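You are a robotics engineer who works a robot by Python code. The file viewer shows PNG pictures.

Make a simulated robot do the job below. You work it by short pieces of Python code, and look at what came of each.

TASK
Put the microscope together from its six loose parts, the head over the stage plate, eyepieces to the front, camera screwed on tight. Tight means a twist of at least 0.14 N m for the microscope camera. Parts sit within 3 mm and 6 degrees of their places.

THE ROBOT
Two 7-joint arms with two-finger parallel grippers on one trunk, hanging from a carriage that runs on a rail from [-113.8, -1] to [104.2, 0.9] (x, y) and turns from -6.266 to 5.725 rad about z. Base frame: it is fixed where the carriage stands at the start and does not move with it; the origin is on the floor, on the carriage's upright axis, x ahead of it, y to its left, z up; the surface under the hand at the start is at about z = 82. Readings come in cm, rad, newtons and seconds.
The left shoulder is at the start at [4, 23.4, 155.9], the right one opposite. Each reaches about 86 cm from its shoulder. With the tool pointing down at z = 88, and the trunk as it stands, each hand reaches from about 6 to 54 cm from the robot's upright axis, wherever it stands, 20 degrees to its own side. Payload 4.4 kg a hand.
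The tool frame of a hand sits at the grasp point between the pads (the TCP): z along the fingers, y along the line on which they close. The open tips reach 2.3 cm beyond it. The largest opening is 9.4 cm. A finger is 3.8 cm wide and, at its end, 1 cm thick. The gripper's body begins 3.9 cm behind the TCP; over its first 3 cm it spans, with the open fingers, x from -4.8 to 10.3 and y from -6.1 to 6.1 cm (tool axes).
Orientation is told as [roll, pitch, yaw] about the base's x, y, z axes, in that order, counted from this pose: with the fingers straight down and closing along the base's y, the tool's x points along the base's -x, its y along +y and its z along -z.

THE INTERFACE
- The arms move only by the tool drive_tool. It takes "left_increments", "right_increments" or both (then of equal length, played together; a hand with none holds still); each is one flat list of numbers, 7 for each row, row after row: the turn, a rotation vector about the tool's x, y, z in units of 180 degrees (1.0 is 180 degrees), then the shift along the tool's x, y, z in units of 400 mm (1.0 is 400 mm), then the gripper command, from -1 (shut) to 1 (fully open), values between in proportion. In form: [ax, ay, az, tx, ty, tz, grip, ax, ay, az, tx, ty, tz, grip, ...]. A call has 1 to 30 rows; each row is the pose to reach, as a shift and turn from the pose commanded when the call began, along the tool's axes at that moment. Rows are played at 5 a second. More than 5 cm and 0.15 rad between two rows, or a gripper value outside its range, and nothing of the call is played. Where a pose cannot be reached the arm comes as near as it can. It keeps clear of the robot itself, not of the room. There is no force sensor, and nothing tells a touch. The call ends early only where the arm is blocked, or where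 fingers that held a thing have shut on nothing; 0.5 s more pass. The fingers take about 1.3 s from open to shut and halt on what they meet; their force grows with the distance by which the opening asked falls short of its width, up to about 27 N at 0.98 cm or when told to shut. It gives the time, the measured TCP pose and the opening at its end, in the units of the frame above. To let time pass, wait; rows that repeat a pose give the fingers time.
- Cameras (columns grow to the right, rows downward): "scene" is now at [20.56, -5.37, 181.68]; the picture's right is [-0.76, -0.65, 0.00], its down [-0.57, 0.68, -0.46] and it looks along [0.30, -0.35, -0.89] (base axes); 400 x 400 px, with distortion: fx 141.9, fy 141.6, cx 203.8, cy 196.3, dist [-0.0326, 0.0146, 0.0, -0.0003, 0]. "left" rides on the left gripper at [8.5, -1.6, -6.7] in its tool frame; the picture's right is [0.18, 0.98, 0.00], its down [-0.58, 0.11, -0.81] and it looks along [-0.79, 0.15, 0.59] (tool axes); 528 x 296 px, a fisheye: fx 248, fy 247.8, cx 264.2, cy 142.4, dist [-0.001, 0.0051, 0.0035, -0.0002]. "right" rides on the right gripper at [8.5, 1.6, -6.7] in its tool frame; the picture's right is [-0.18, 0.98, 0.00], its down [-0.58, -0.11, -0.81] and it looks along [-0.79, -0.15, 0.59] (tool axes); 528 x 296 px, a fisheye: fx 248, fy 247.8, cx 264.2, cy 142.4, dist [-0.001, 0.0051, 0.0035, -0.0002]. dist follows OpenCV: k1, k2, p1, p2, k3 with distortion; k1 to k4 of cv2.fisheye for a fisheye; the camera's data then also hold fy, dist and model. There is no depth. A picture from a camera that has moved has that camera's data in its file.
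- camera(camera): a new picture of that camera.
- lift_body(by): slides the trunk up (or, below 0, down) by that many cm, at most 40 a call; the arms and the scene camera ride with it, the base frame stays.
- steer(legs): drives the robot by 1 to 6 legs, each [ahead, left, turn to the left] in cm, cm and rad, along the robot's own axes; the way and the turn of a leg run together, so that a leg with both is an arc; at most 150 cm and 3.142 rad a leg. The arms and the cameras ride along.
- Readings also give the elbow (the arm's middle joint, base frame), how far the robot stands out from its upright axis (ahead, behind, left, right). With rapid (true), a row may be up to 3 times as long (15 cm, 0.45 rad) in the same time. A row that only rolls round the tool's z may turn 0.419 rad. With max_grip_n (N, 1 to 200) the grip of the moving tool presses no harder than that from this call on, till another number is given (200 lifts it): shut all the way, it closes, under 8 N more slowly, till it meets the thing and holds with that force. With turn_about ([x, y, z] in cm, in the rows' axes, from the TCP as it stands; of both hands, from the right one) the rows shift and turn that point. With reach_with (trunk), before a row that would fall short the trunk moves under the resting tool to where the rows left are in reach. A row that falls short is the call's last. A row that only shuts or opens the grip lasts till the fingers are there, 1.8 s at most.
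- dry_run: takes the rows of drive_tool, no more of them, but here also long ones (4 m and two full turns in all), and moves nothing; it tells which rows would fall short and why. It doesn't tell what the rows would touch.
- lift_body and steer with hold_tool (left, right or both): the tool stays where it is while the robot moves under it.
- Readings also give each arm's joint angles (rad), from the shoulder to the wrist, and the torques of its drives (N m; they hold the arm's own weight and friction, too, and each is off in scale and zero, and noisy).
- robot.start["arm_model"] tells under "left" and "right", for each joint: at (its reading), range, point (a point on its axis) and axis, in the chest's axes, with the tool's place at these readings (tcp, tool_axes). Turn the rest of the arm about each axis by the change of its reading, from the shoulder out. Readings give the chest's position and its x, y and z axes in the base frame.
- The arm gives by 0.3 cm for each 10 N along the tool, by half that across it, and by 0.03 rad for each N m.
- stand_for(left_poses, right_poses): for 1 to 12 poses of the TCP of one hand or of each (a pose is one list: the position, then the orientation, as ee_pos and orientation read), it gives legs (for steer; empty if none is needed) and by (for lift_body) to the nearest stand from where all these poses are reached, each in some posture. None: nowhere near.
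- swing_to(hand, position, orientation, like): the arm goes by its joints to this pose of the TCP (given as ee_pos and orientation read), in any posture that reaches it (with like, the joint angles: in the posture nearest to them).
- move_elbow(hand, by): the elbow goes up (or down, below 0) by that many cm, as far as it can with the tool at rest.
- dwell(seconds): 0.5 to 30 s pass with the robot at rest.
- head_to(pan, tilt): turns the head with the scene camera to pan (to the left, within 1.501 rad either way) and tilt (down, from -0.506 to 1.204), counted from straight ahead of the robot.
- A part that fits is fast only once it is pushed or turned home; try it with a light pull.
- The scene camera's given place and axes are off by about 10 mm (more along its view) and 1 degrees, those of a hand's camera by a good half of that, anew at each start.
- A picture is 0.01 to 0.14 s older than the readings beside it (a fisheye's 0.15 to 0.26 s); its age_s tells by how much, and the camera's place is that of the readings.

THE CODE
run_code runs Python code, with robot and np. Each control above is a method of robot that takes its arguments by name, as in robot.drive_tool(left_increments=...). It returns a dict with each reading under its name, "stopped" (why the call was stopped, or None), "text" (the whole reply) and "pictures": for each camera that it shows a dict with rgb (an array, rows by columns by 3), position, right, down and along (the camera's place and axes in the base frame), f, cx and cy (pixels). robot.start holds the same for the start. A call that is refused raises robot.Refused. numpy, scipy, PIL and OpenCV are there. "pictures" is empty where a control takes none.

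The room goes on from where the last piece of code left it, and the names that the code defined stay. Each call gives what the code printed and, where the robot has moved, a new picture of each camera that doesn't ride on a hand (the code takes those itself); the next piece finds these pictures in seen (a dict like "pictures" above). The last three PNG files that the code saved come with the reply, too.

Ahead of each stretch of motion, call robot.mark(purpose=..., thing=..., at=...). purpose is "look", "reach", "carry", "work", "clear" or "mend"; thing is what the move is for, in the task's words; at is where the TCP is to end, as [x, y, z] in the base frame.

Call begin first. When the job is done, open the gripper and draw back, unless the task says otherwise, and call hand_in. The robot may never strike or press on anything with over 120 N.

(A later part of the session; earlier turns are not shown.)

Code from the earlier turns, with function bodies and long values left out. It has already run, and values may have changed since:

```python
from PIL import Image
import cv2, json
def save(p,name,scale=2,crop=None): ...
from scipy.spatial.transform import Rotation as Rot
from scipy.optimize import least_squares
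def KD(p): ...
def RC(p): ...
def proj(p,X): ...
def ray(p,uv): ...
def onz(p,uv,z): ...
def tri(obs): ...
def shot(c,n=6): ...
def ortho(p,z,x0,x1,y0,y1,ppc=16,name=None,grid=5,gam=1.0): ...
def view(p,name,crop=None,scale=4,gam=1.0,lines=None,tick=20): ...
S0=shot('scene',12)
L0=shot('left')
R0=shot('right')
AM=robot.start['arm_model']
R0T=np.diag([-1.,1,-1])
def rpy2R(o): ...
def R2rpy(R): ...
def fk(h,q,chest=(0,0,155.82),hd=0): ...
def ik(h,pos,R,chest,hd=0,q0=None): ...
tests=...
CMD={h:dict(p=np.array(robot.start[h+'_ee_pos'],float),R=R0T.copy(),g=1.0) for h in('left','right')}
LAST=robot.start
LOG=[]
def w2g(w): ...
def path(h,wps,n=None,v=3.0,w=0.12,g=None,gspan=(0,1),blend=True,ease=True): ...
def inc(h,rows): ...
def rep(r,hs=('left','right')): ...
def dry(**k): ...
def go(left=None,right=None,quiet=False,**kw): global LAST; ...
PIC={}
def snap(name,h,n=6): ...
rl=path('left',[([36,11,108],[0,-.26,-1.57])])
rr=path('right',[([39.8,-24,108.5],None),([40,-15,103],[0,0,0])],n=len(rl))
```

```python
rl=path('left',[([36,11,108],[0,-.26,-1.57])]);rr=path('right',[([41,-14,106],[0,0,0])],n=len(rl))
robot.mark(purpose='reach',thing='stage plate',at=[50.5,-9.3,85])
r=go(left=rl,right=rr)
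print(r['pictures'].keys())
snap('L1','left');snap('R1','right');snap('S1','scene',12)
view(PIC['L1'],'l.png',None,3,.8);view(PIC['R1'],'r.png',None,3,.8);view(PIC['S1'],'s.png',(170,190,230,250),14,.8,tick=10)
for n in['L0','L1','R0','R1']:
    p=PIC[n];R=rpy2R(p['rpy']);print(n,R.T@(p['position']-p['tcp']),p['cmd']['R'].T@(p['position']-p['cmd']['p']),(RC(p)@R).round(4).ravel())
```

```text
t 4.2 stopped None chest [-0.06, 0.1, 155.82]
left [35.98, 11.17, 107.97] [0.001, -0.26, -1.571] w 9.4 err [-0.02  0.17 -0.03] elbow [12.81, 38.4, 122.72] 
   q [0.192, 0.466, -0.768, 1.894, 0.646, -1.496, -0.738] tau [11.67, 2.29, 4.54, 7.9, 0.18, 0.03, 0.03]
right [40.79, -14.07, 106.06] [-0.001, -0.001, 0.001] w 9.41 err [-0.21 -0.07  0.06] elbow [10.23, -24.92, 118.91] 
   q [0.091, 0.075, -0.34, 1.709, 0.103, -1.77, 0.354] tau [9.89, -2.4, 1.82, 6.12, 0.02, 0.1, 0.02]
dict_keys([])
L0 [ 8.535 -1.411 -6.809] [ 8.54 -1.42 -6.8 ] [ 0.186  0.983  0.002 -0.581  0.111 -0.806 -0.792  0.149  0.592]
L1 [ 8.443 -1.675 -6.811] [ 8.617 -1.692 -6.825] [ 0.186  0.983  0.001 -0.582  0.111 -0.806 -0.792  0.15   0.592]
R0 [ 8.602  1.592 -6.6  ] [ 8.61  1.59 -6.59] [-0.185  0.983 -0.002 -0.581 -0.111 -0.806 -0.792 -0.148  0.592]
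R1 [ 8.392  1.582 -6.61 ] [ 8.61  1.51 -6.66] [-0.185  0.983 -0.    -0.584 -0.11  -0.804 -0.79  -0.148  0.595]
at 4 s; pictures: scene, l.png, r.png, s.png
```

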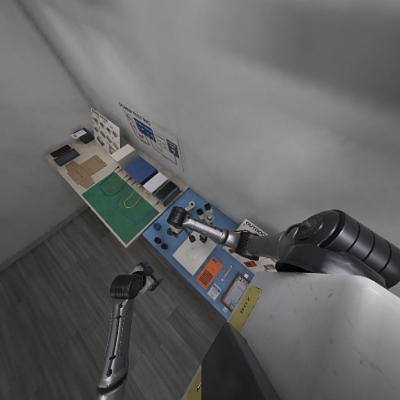

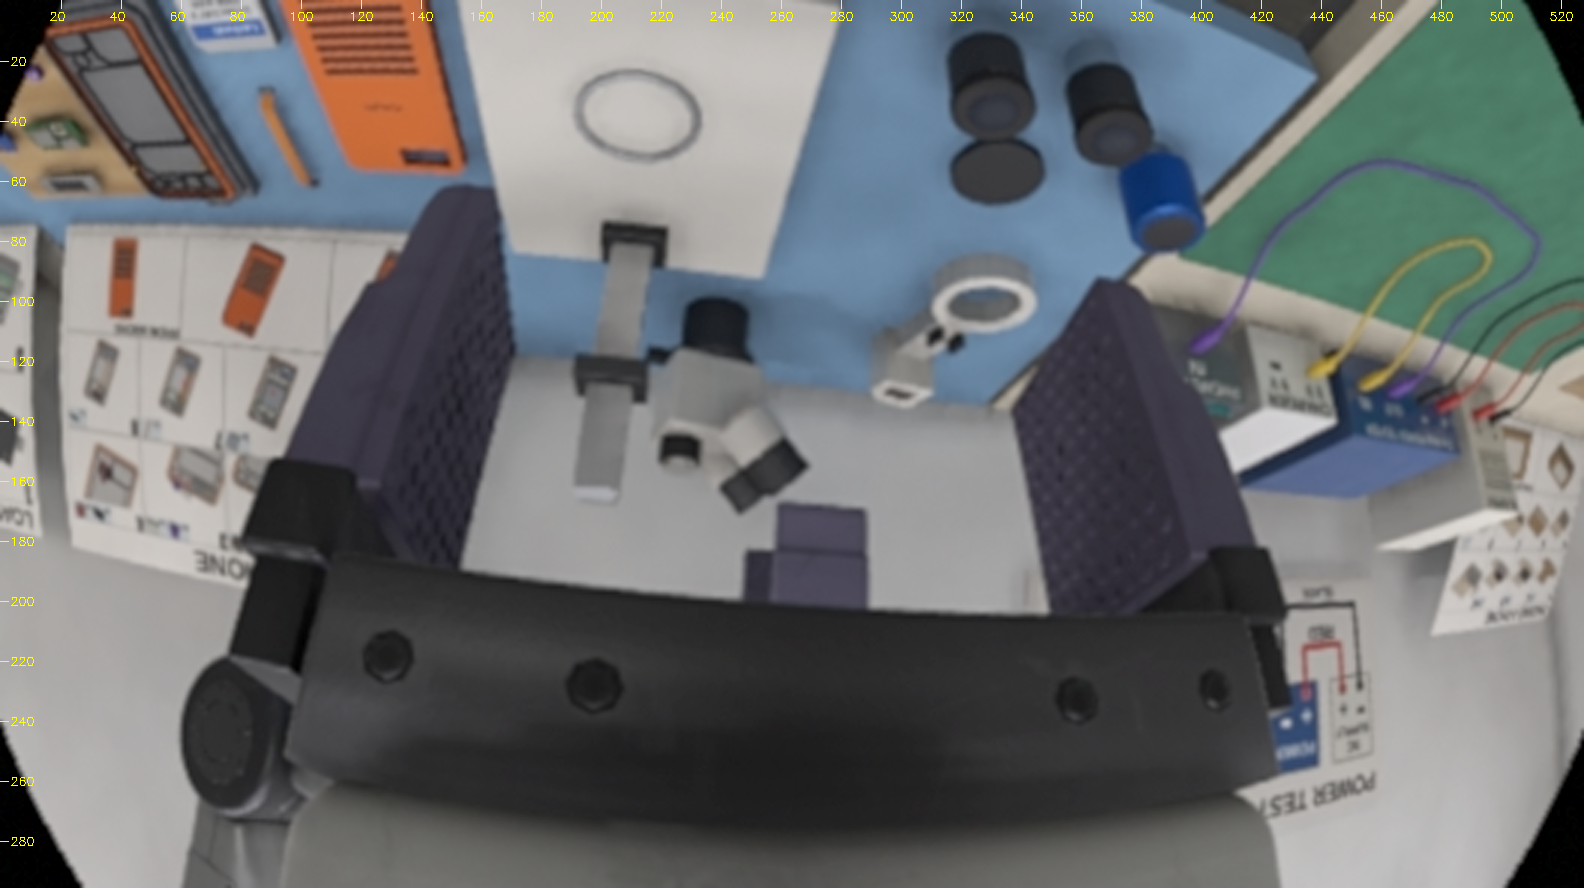

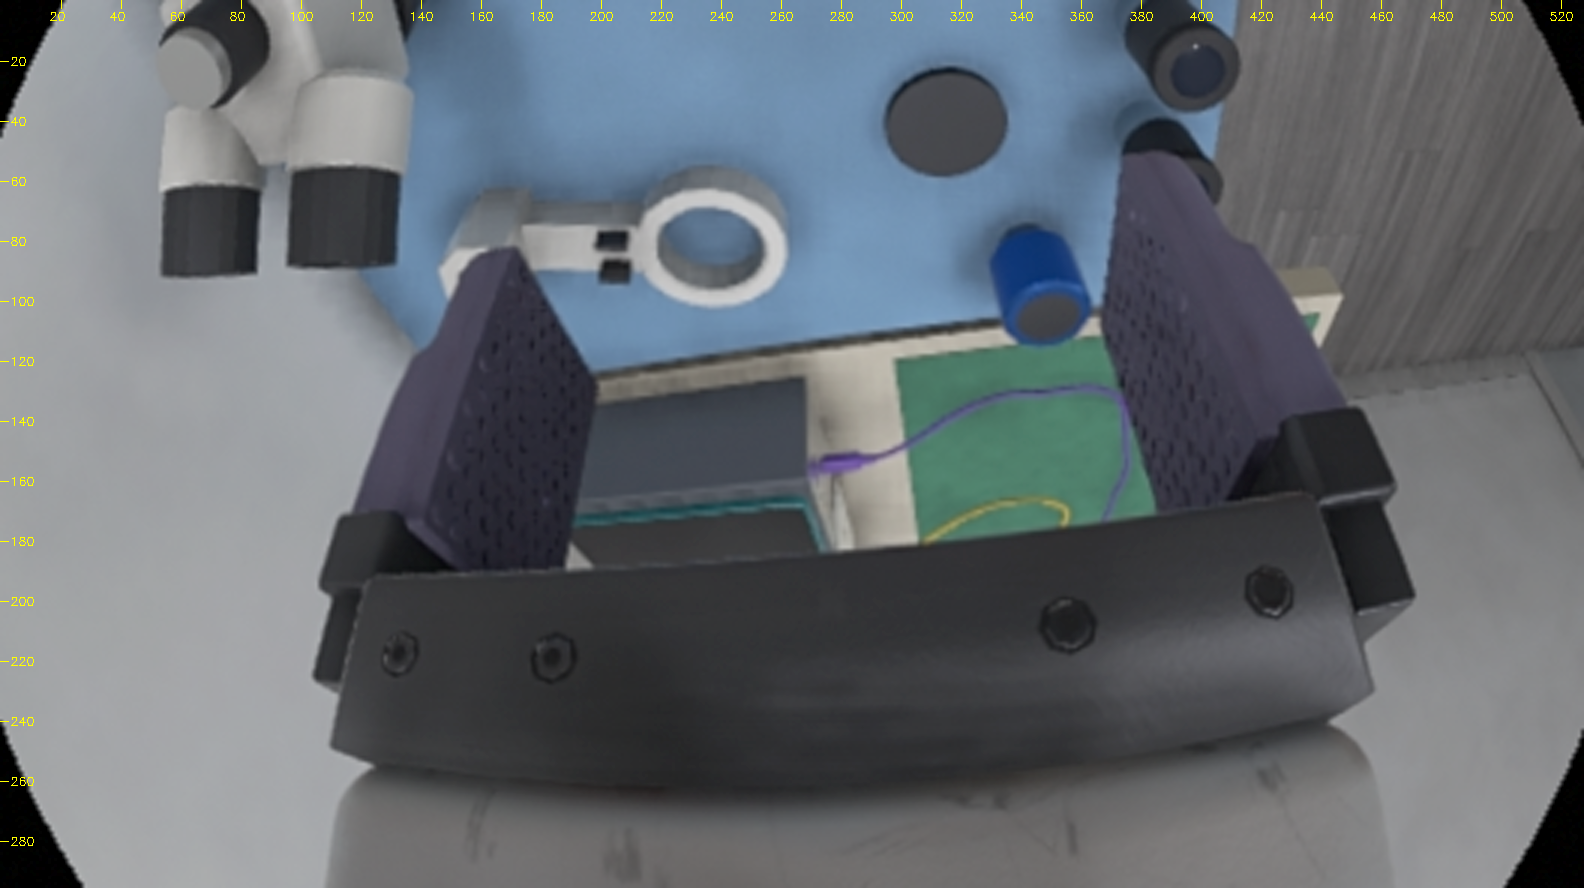

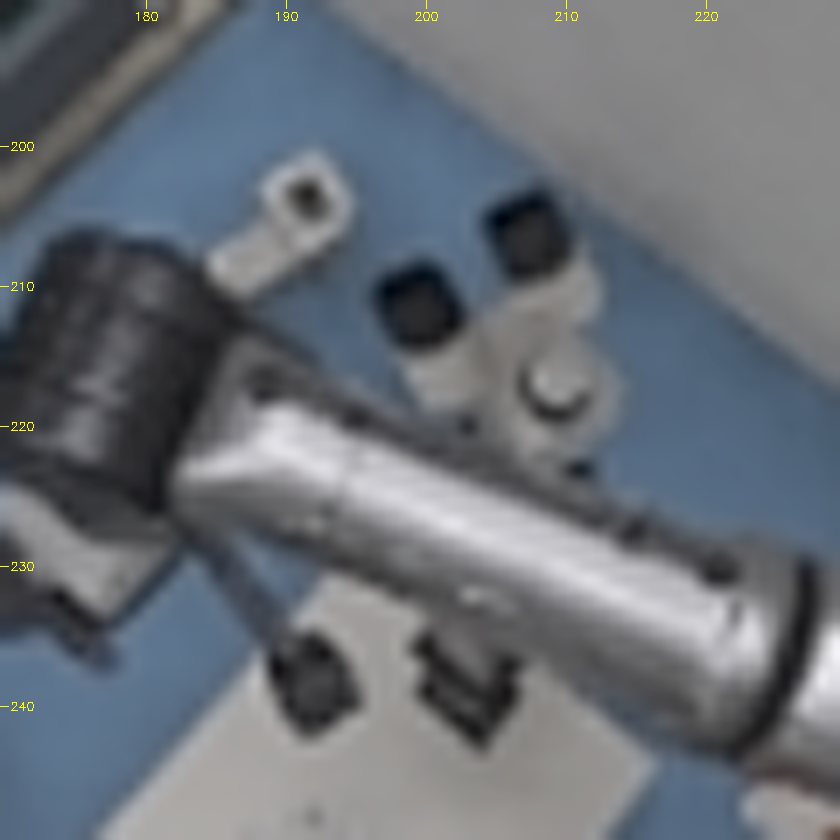

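```python
view(PIC['L1'],'a.png',(160,65,320,180),9,.7,tick=10);view(PIC['L1'],'b.png',(300,0,460,100),9,.6,tick=10);view(PIC['L1'],'c.png',(175,10,250,65),16,1.5,tick=10)
```

```text
at 4 s; pictures: a.png, b.png, c.png
```

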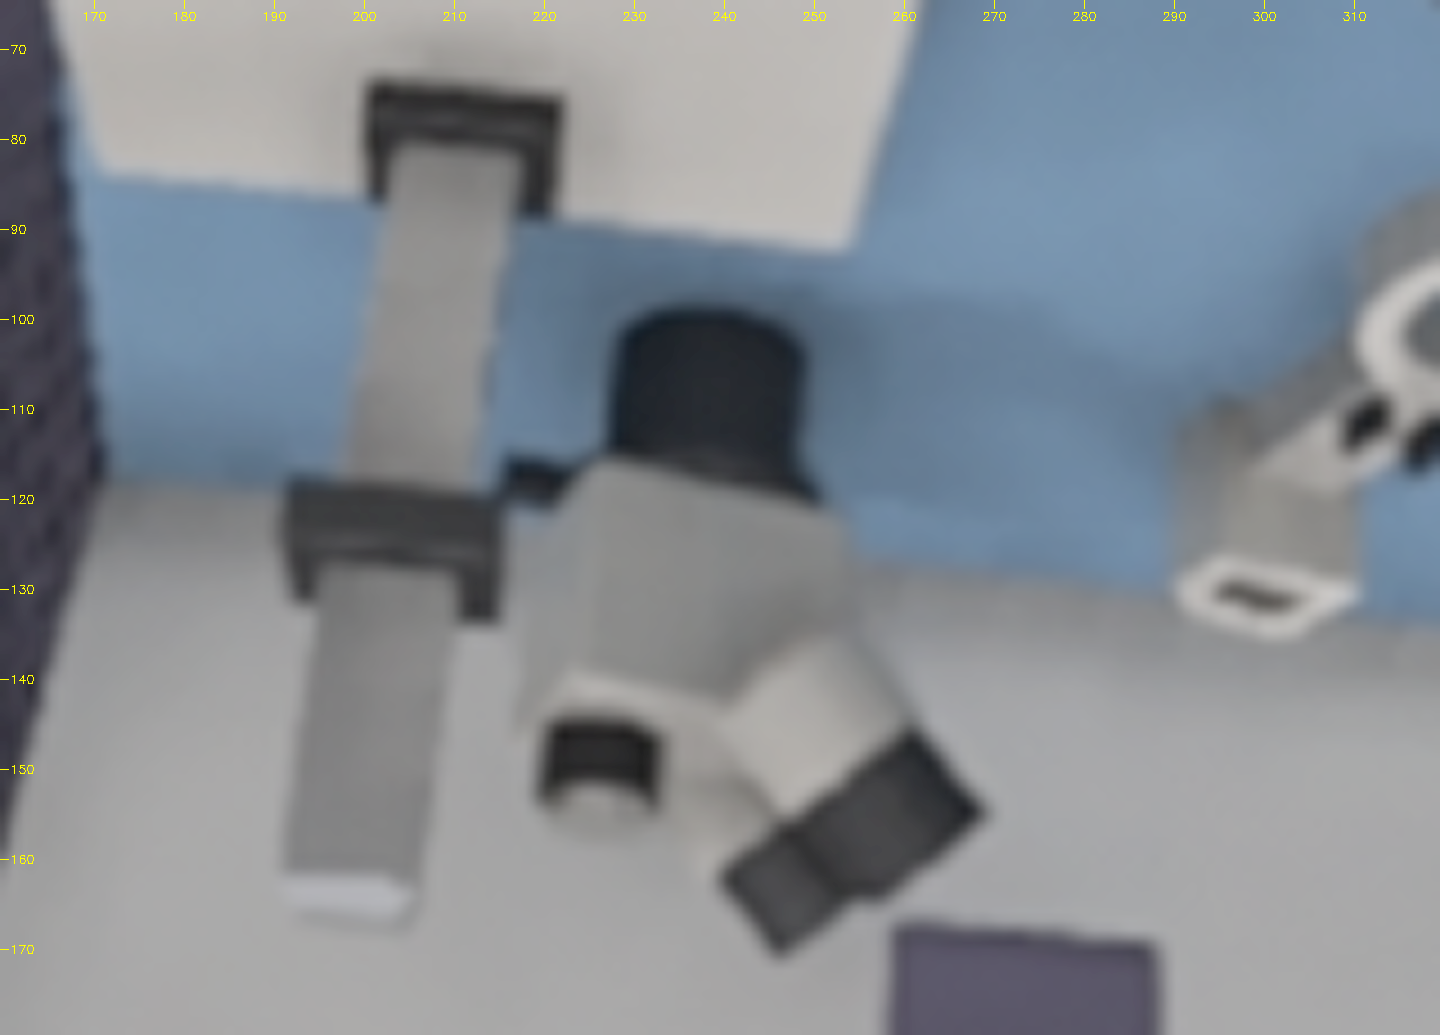

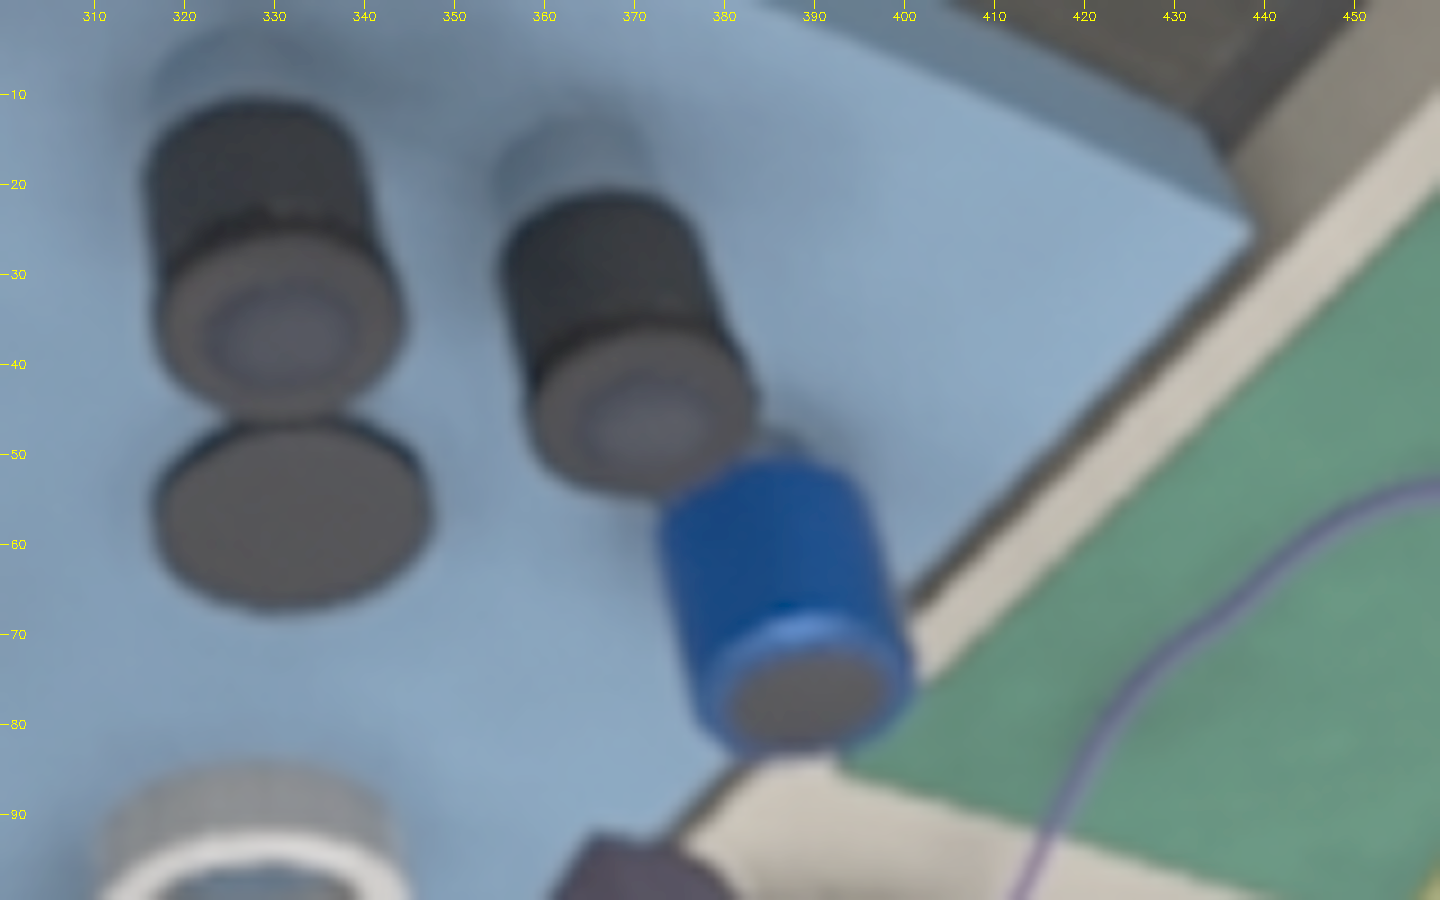

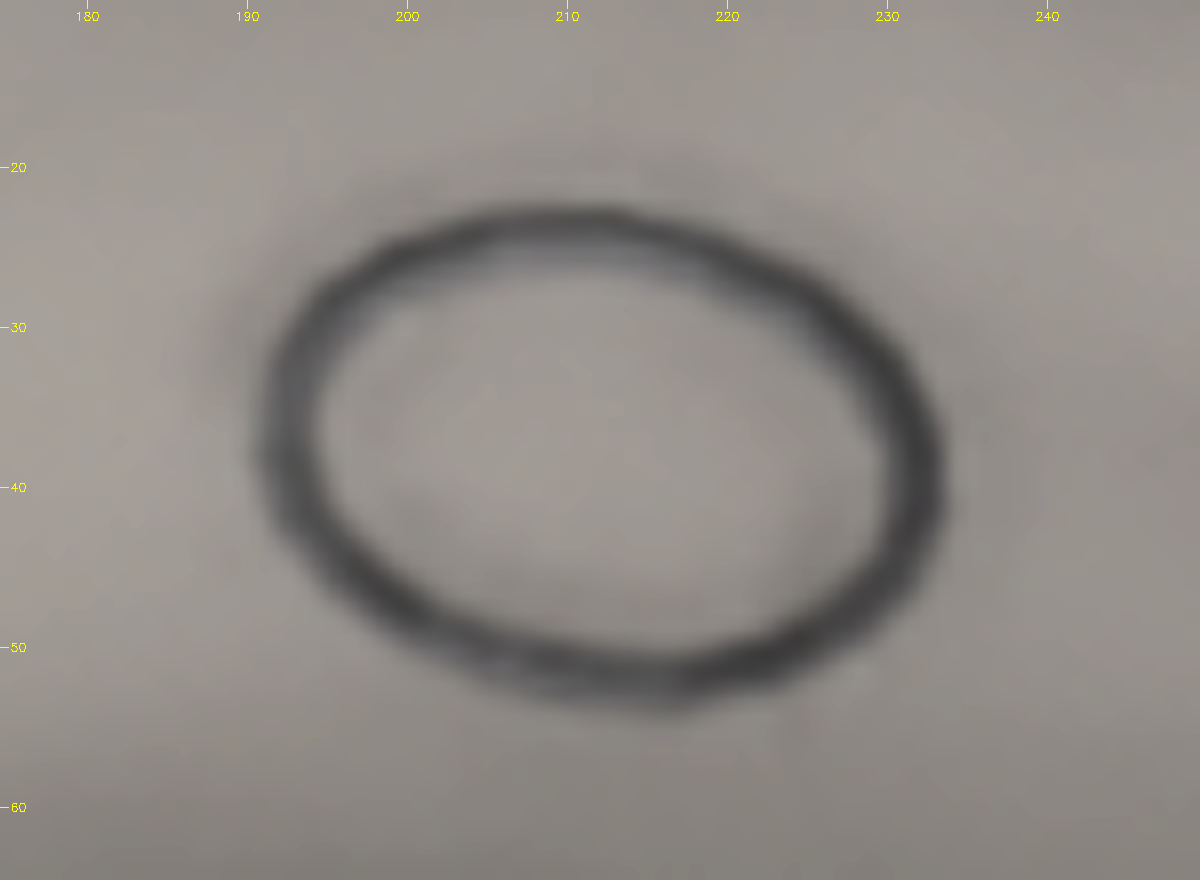

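```python
view(PIC['R1'],'a.png',(40,0,200,120),9,.7,tick=10);view(PIC['R1'],'b.png',(285,0,455,130),8,.6,tick=10);view(PIC['R1'],'c.png',(135,45,295,150),9,1,tick=10)
```

```text
at 4 s; pictures: a.png, b.png, c.png
```

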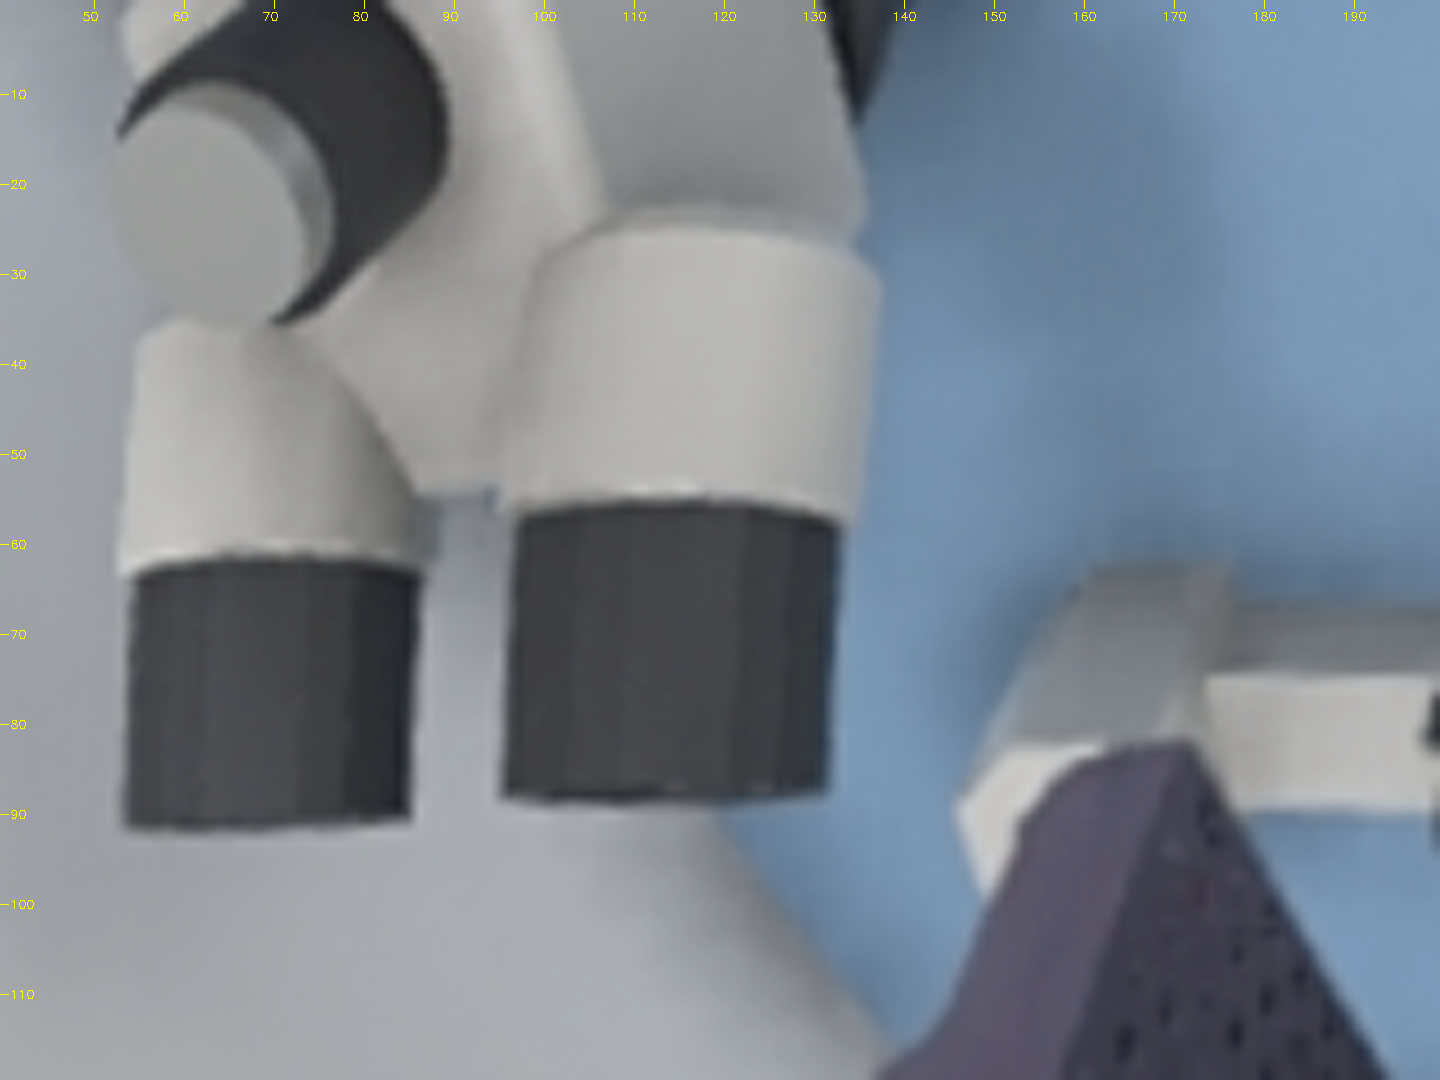

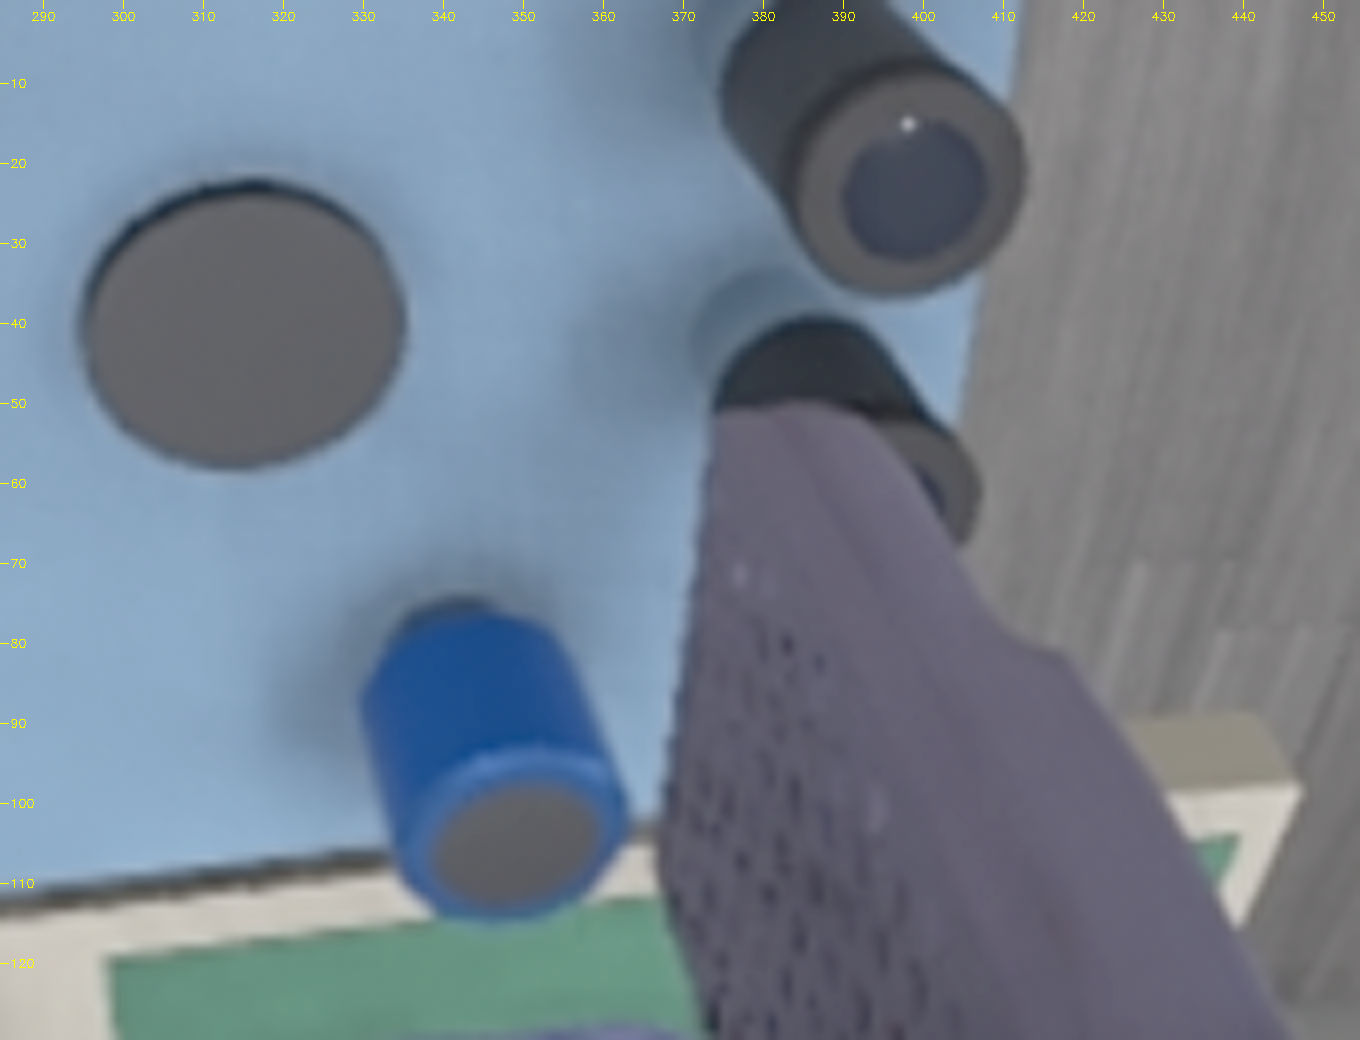

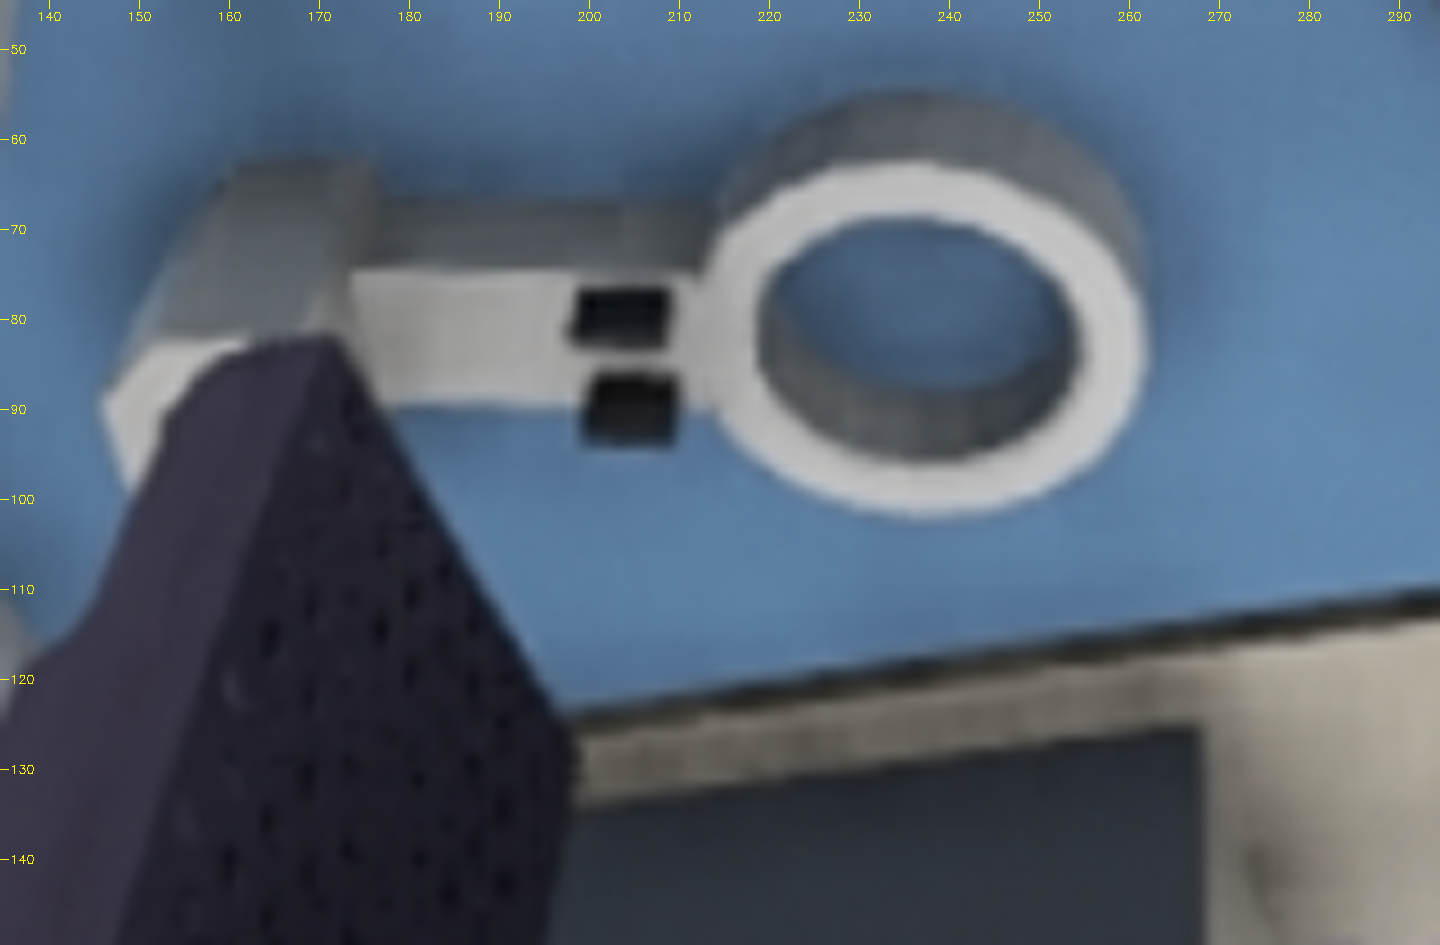

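```python
def tiles(items,name,half=12,scale=12,gam=.7,cols=5):
    ims=[]
    for n,(u,v) in items:
        p=PIC[n];H,W=p['rgb'].shape[:2];u0=int(np.clip(round(u)-half,0,W-2*half));v0=int(np.clip(round(v)-half,0,H-2*half))
        im=view(p,None,(u0,v0,u0+2*half,v0+2*half),scale,gam,tick=5)
        c=((np.array([u-u0,v-v0])+.5)*scale-.5).astype(int);cv2.drawMarker(im,tuple(int(a) for a in c),(255,0,0),cv2.MARKER_CROSS,12,1)
        cv2.putText(im,'%s %.1f,%.1f'%(n,u,v),(40,im.shape[0]-6),0,.5,(0,255,0),1);ims.append(im)
    while len(ims)%cols: ims.append(ims[0]*0)
    Image.fromarray(np.vstack([np.hstack(ims[i:i+cols]) for i in range(0,len(ims),cols)])).save(name)
tiles([('L0',(165,62.5)),('L1',(165,62.5)),('L1',(171,115)),('L0',(367,91.5)),('L1',(337,136)),
('R0',(171.5,81.5)),('R0',(199,128)),('R1',(373.7,51.3)),('R1',(366.5,105.5)),('R0',(366.5,105.5)),
('L0',(300.5,101.5)),('L0',(291,107)),('R0',(499.5,88)),('R0',(494.5,92)),('R0',(466,87)),
('R0',(447.5,88.5)),('R0',(486,57.5)),('R0',(497,25)),('R0',(279,75)),('R0',(304.5,77))],'a.png')
view(PIC['L0'],'b.png',(0,0,170,130),8,.8,tick=10)
view(PIC['R0'],'c.png',(220,0,400,160),7,.7,tick=10)
```

```text
at 4 s; pictures: a.png, b.png, c.png
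```

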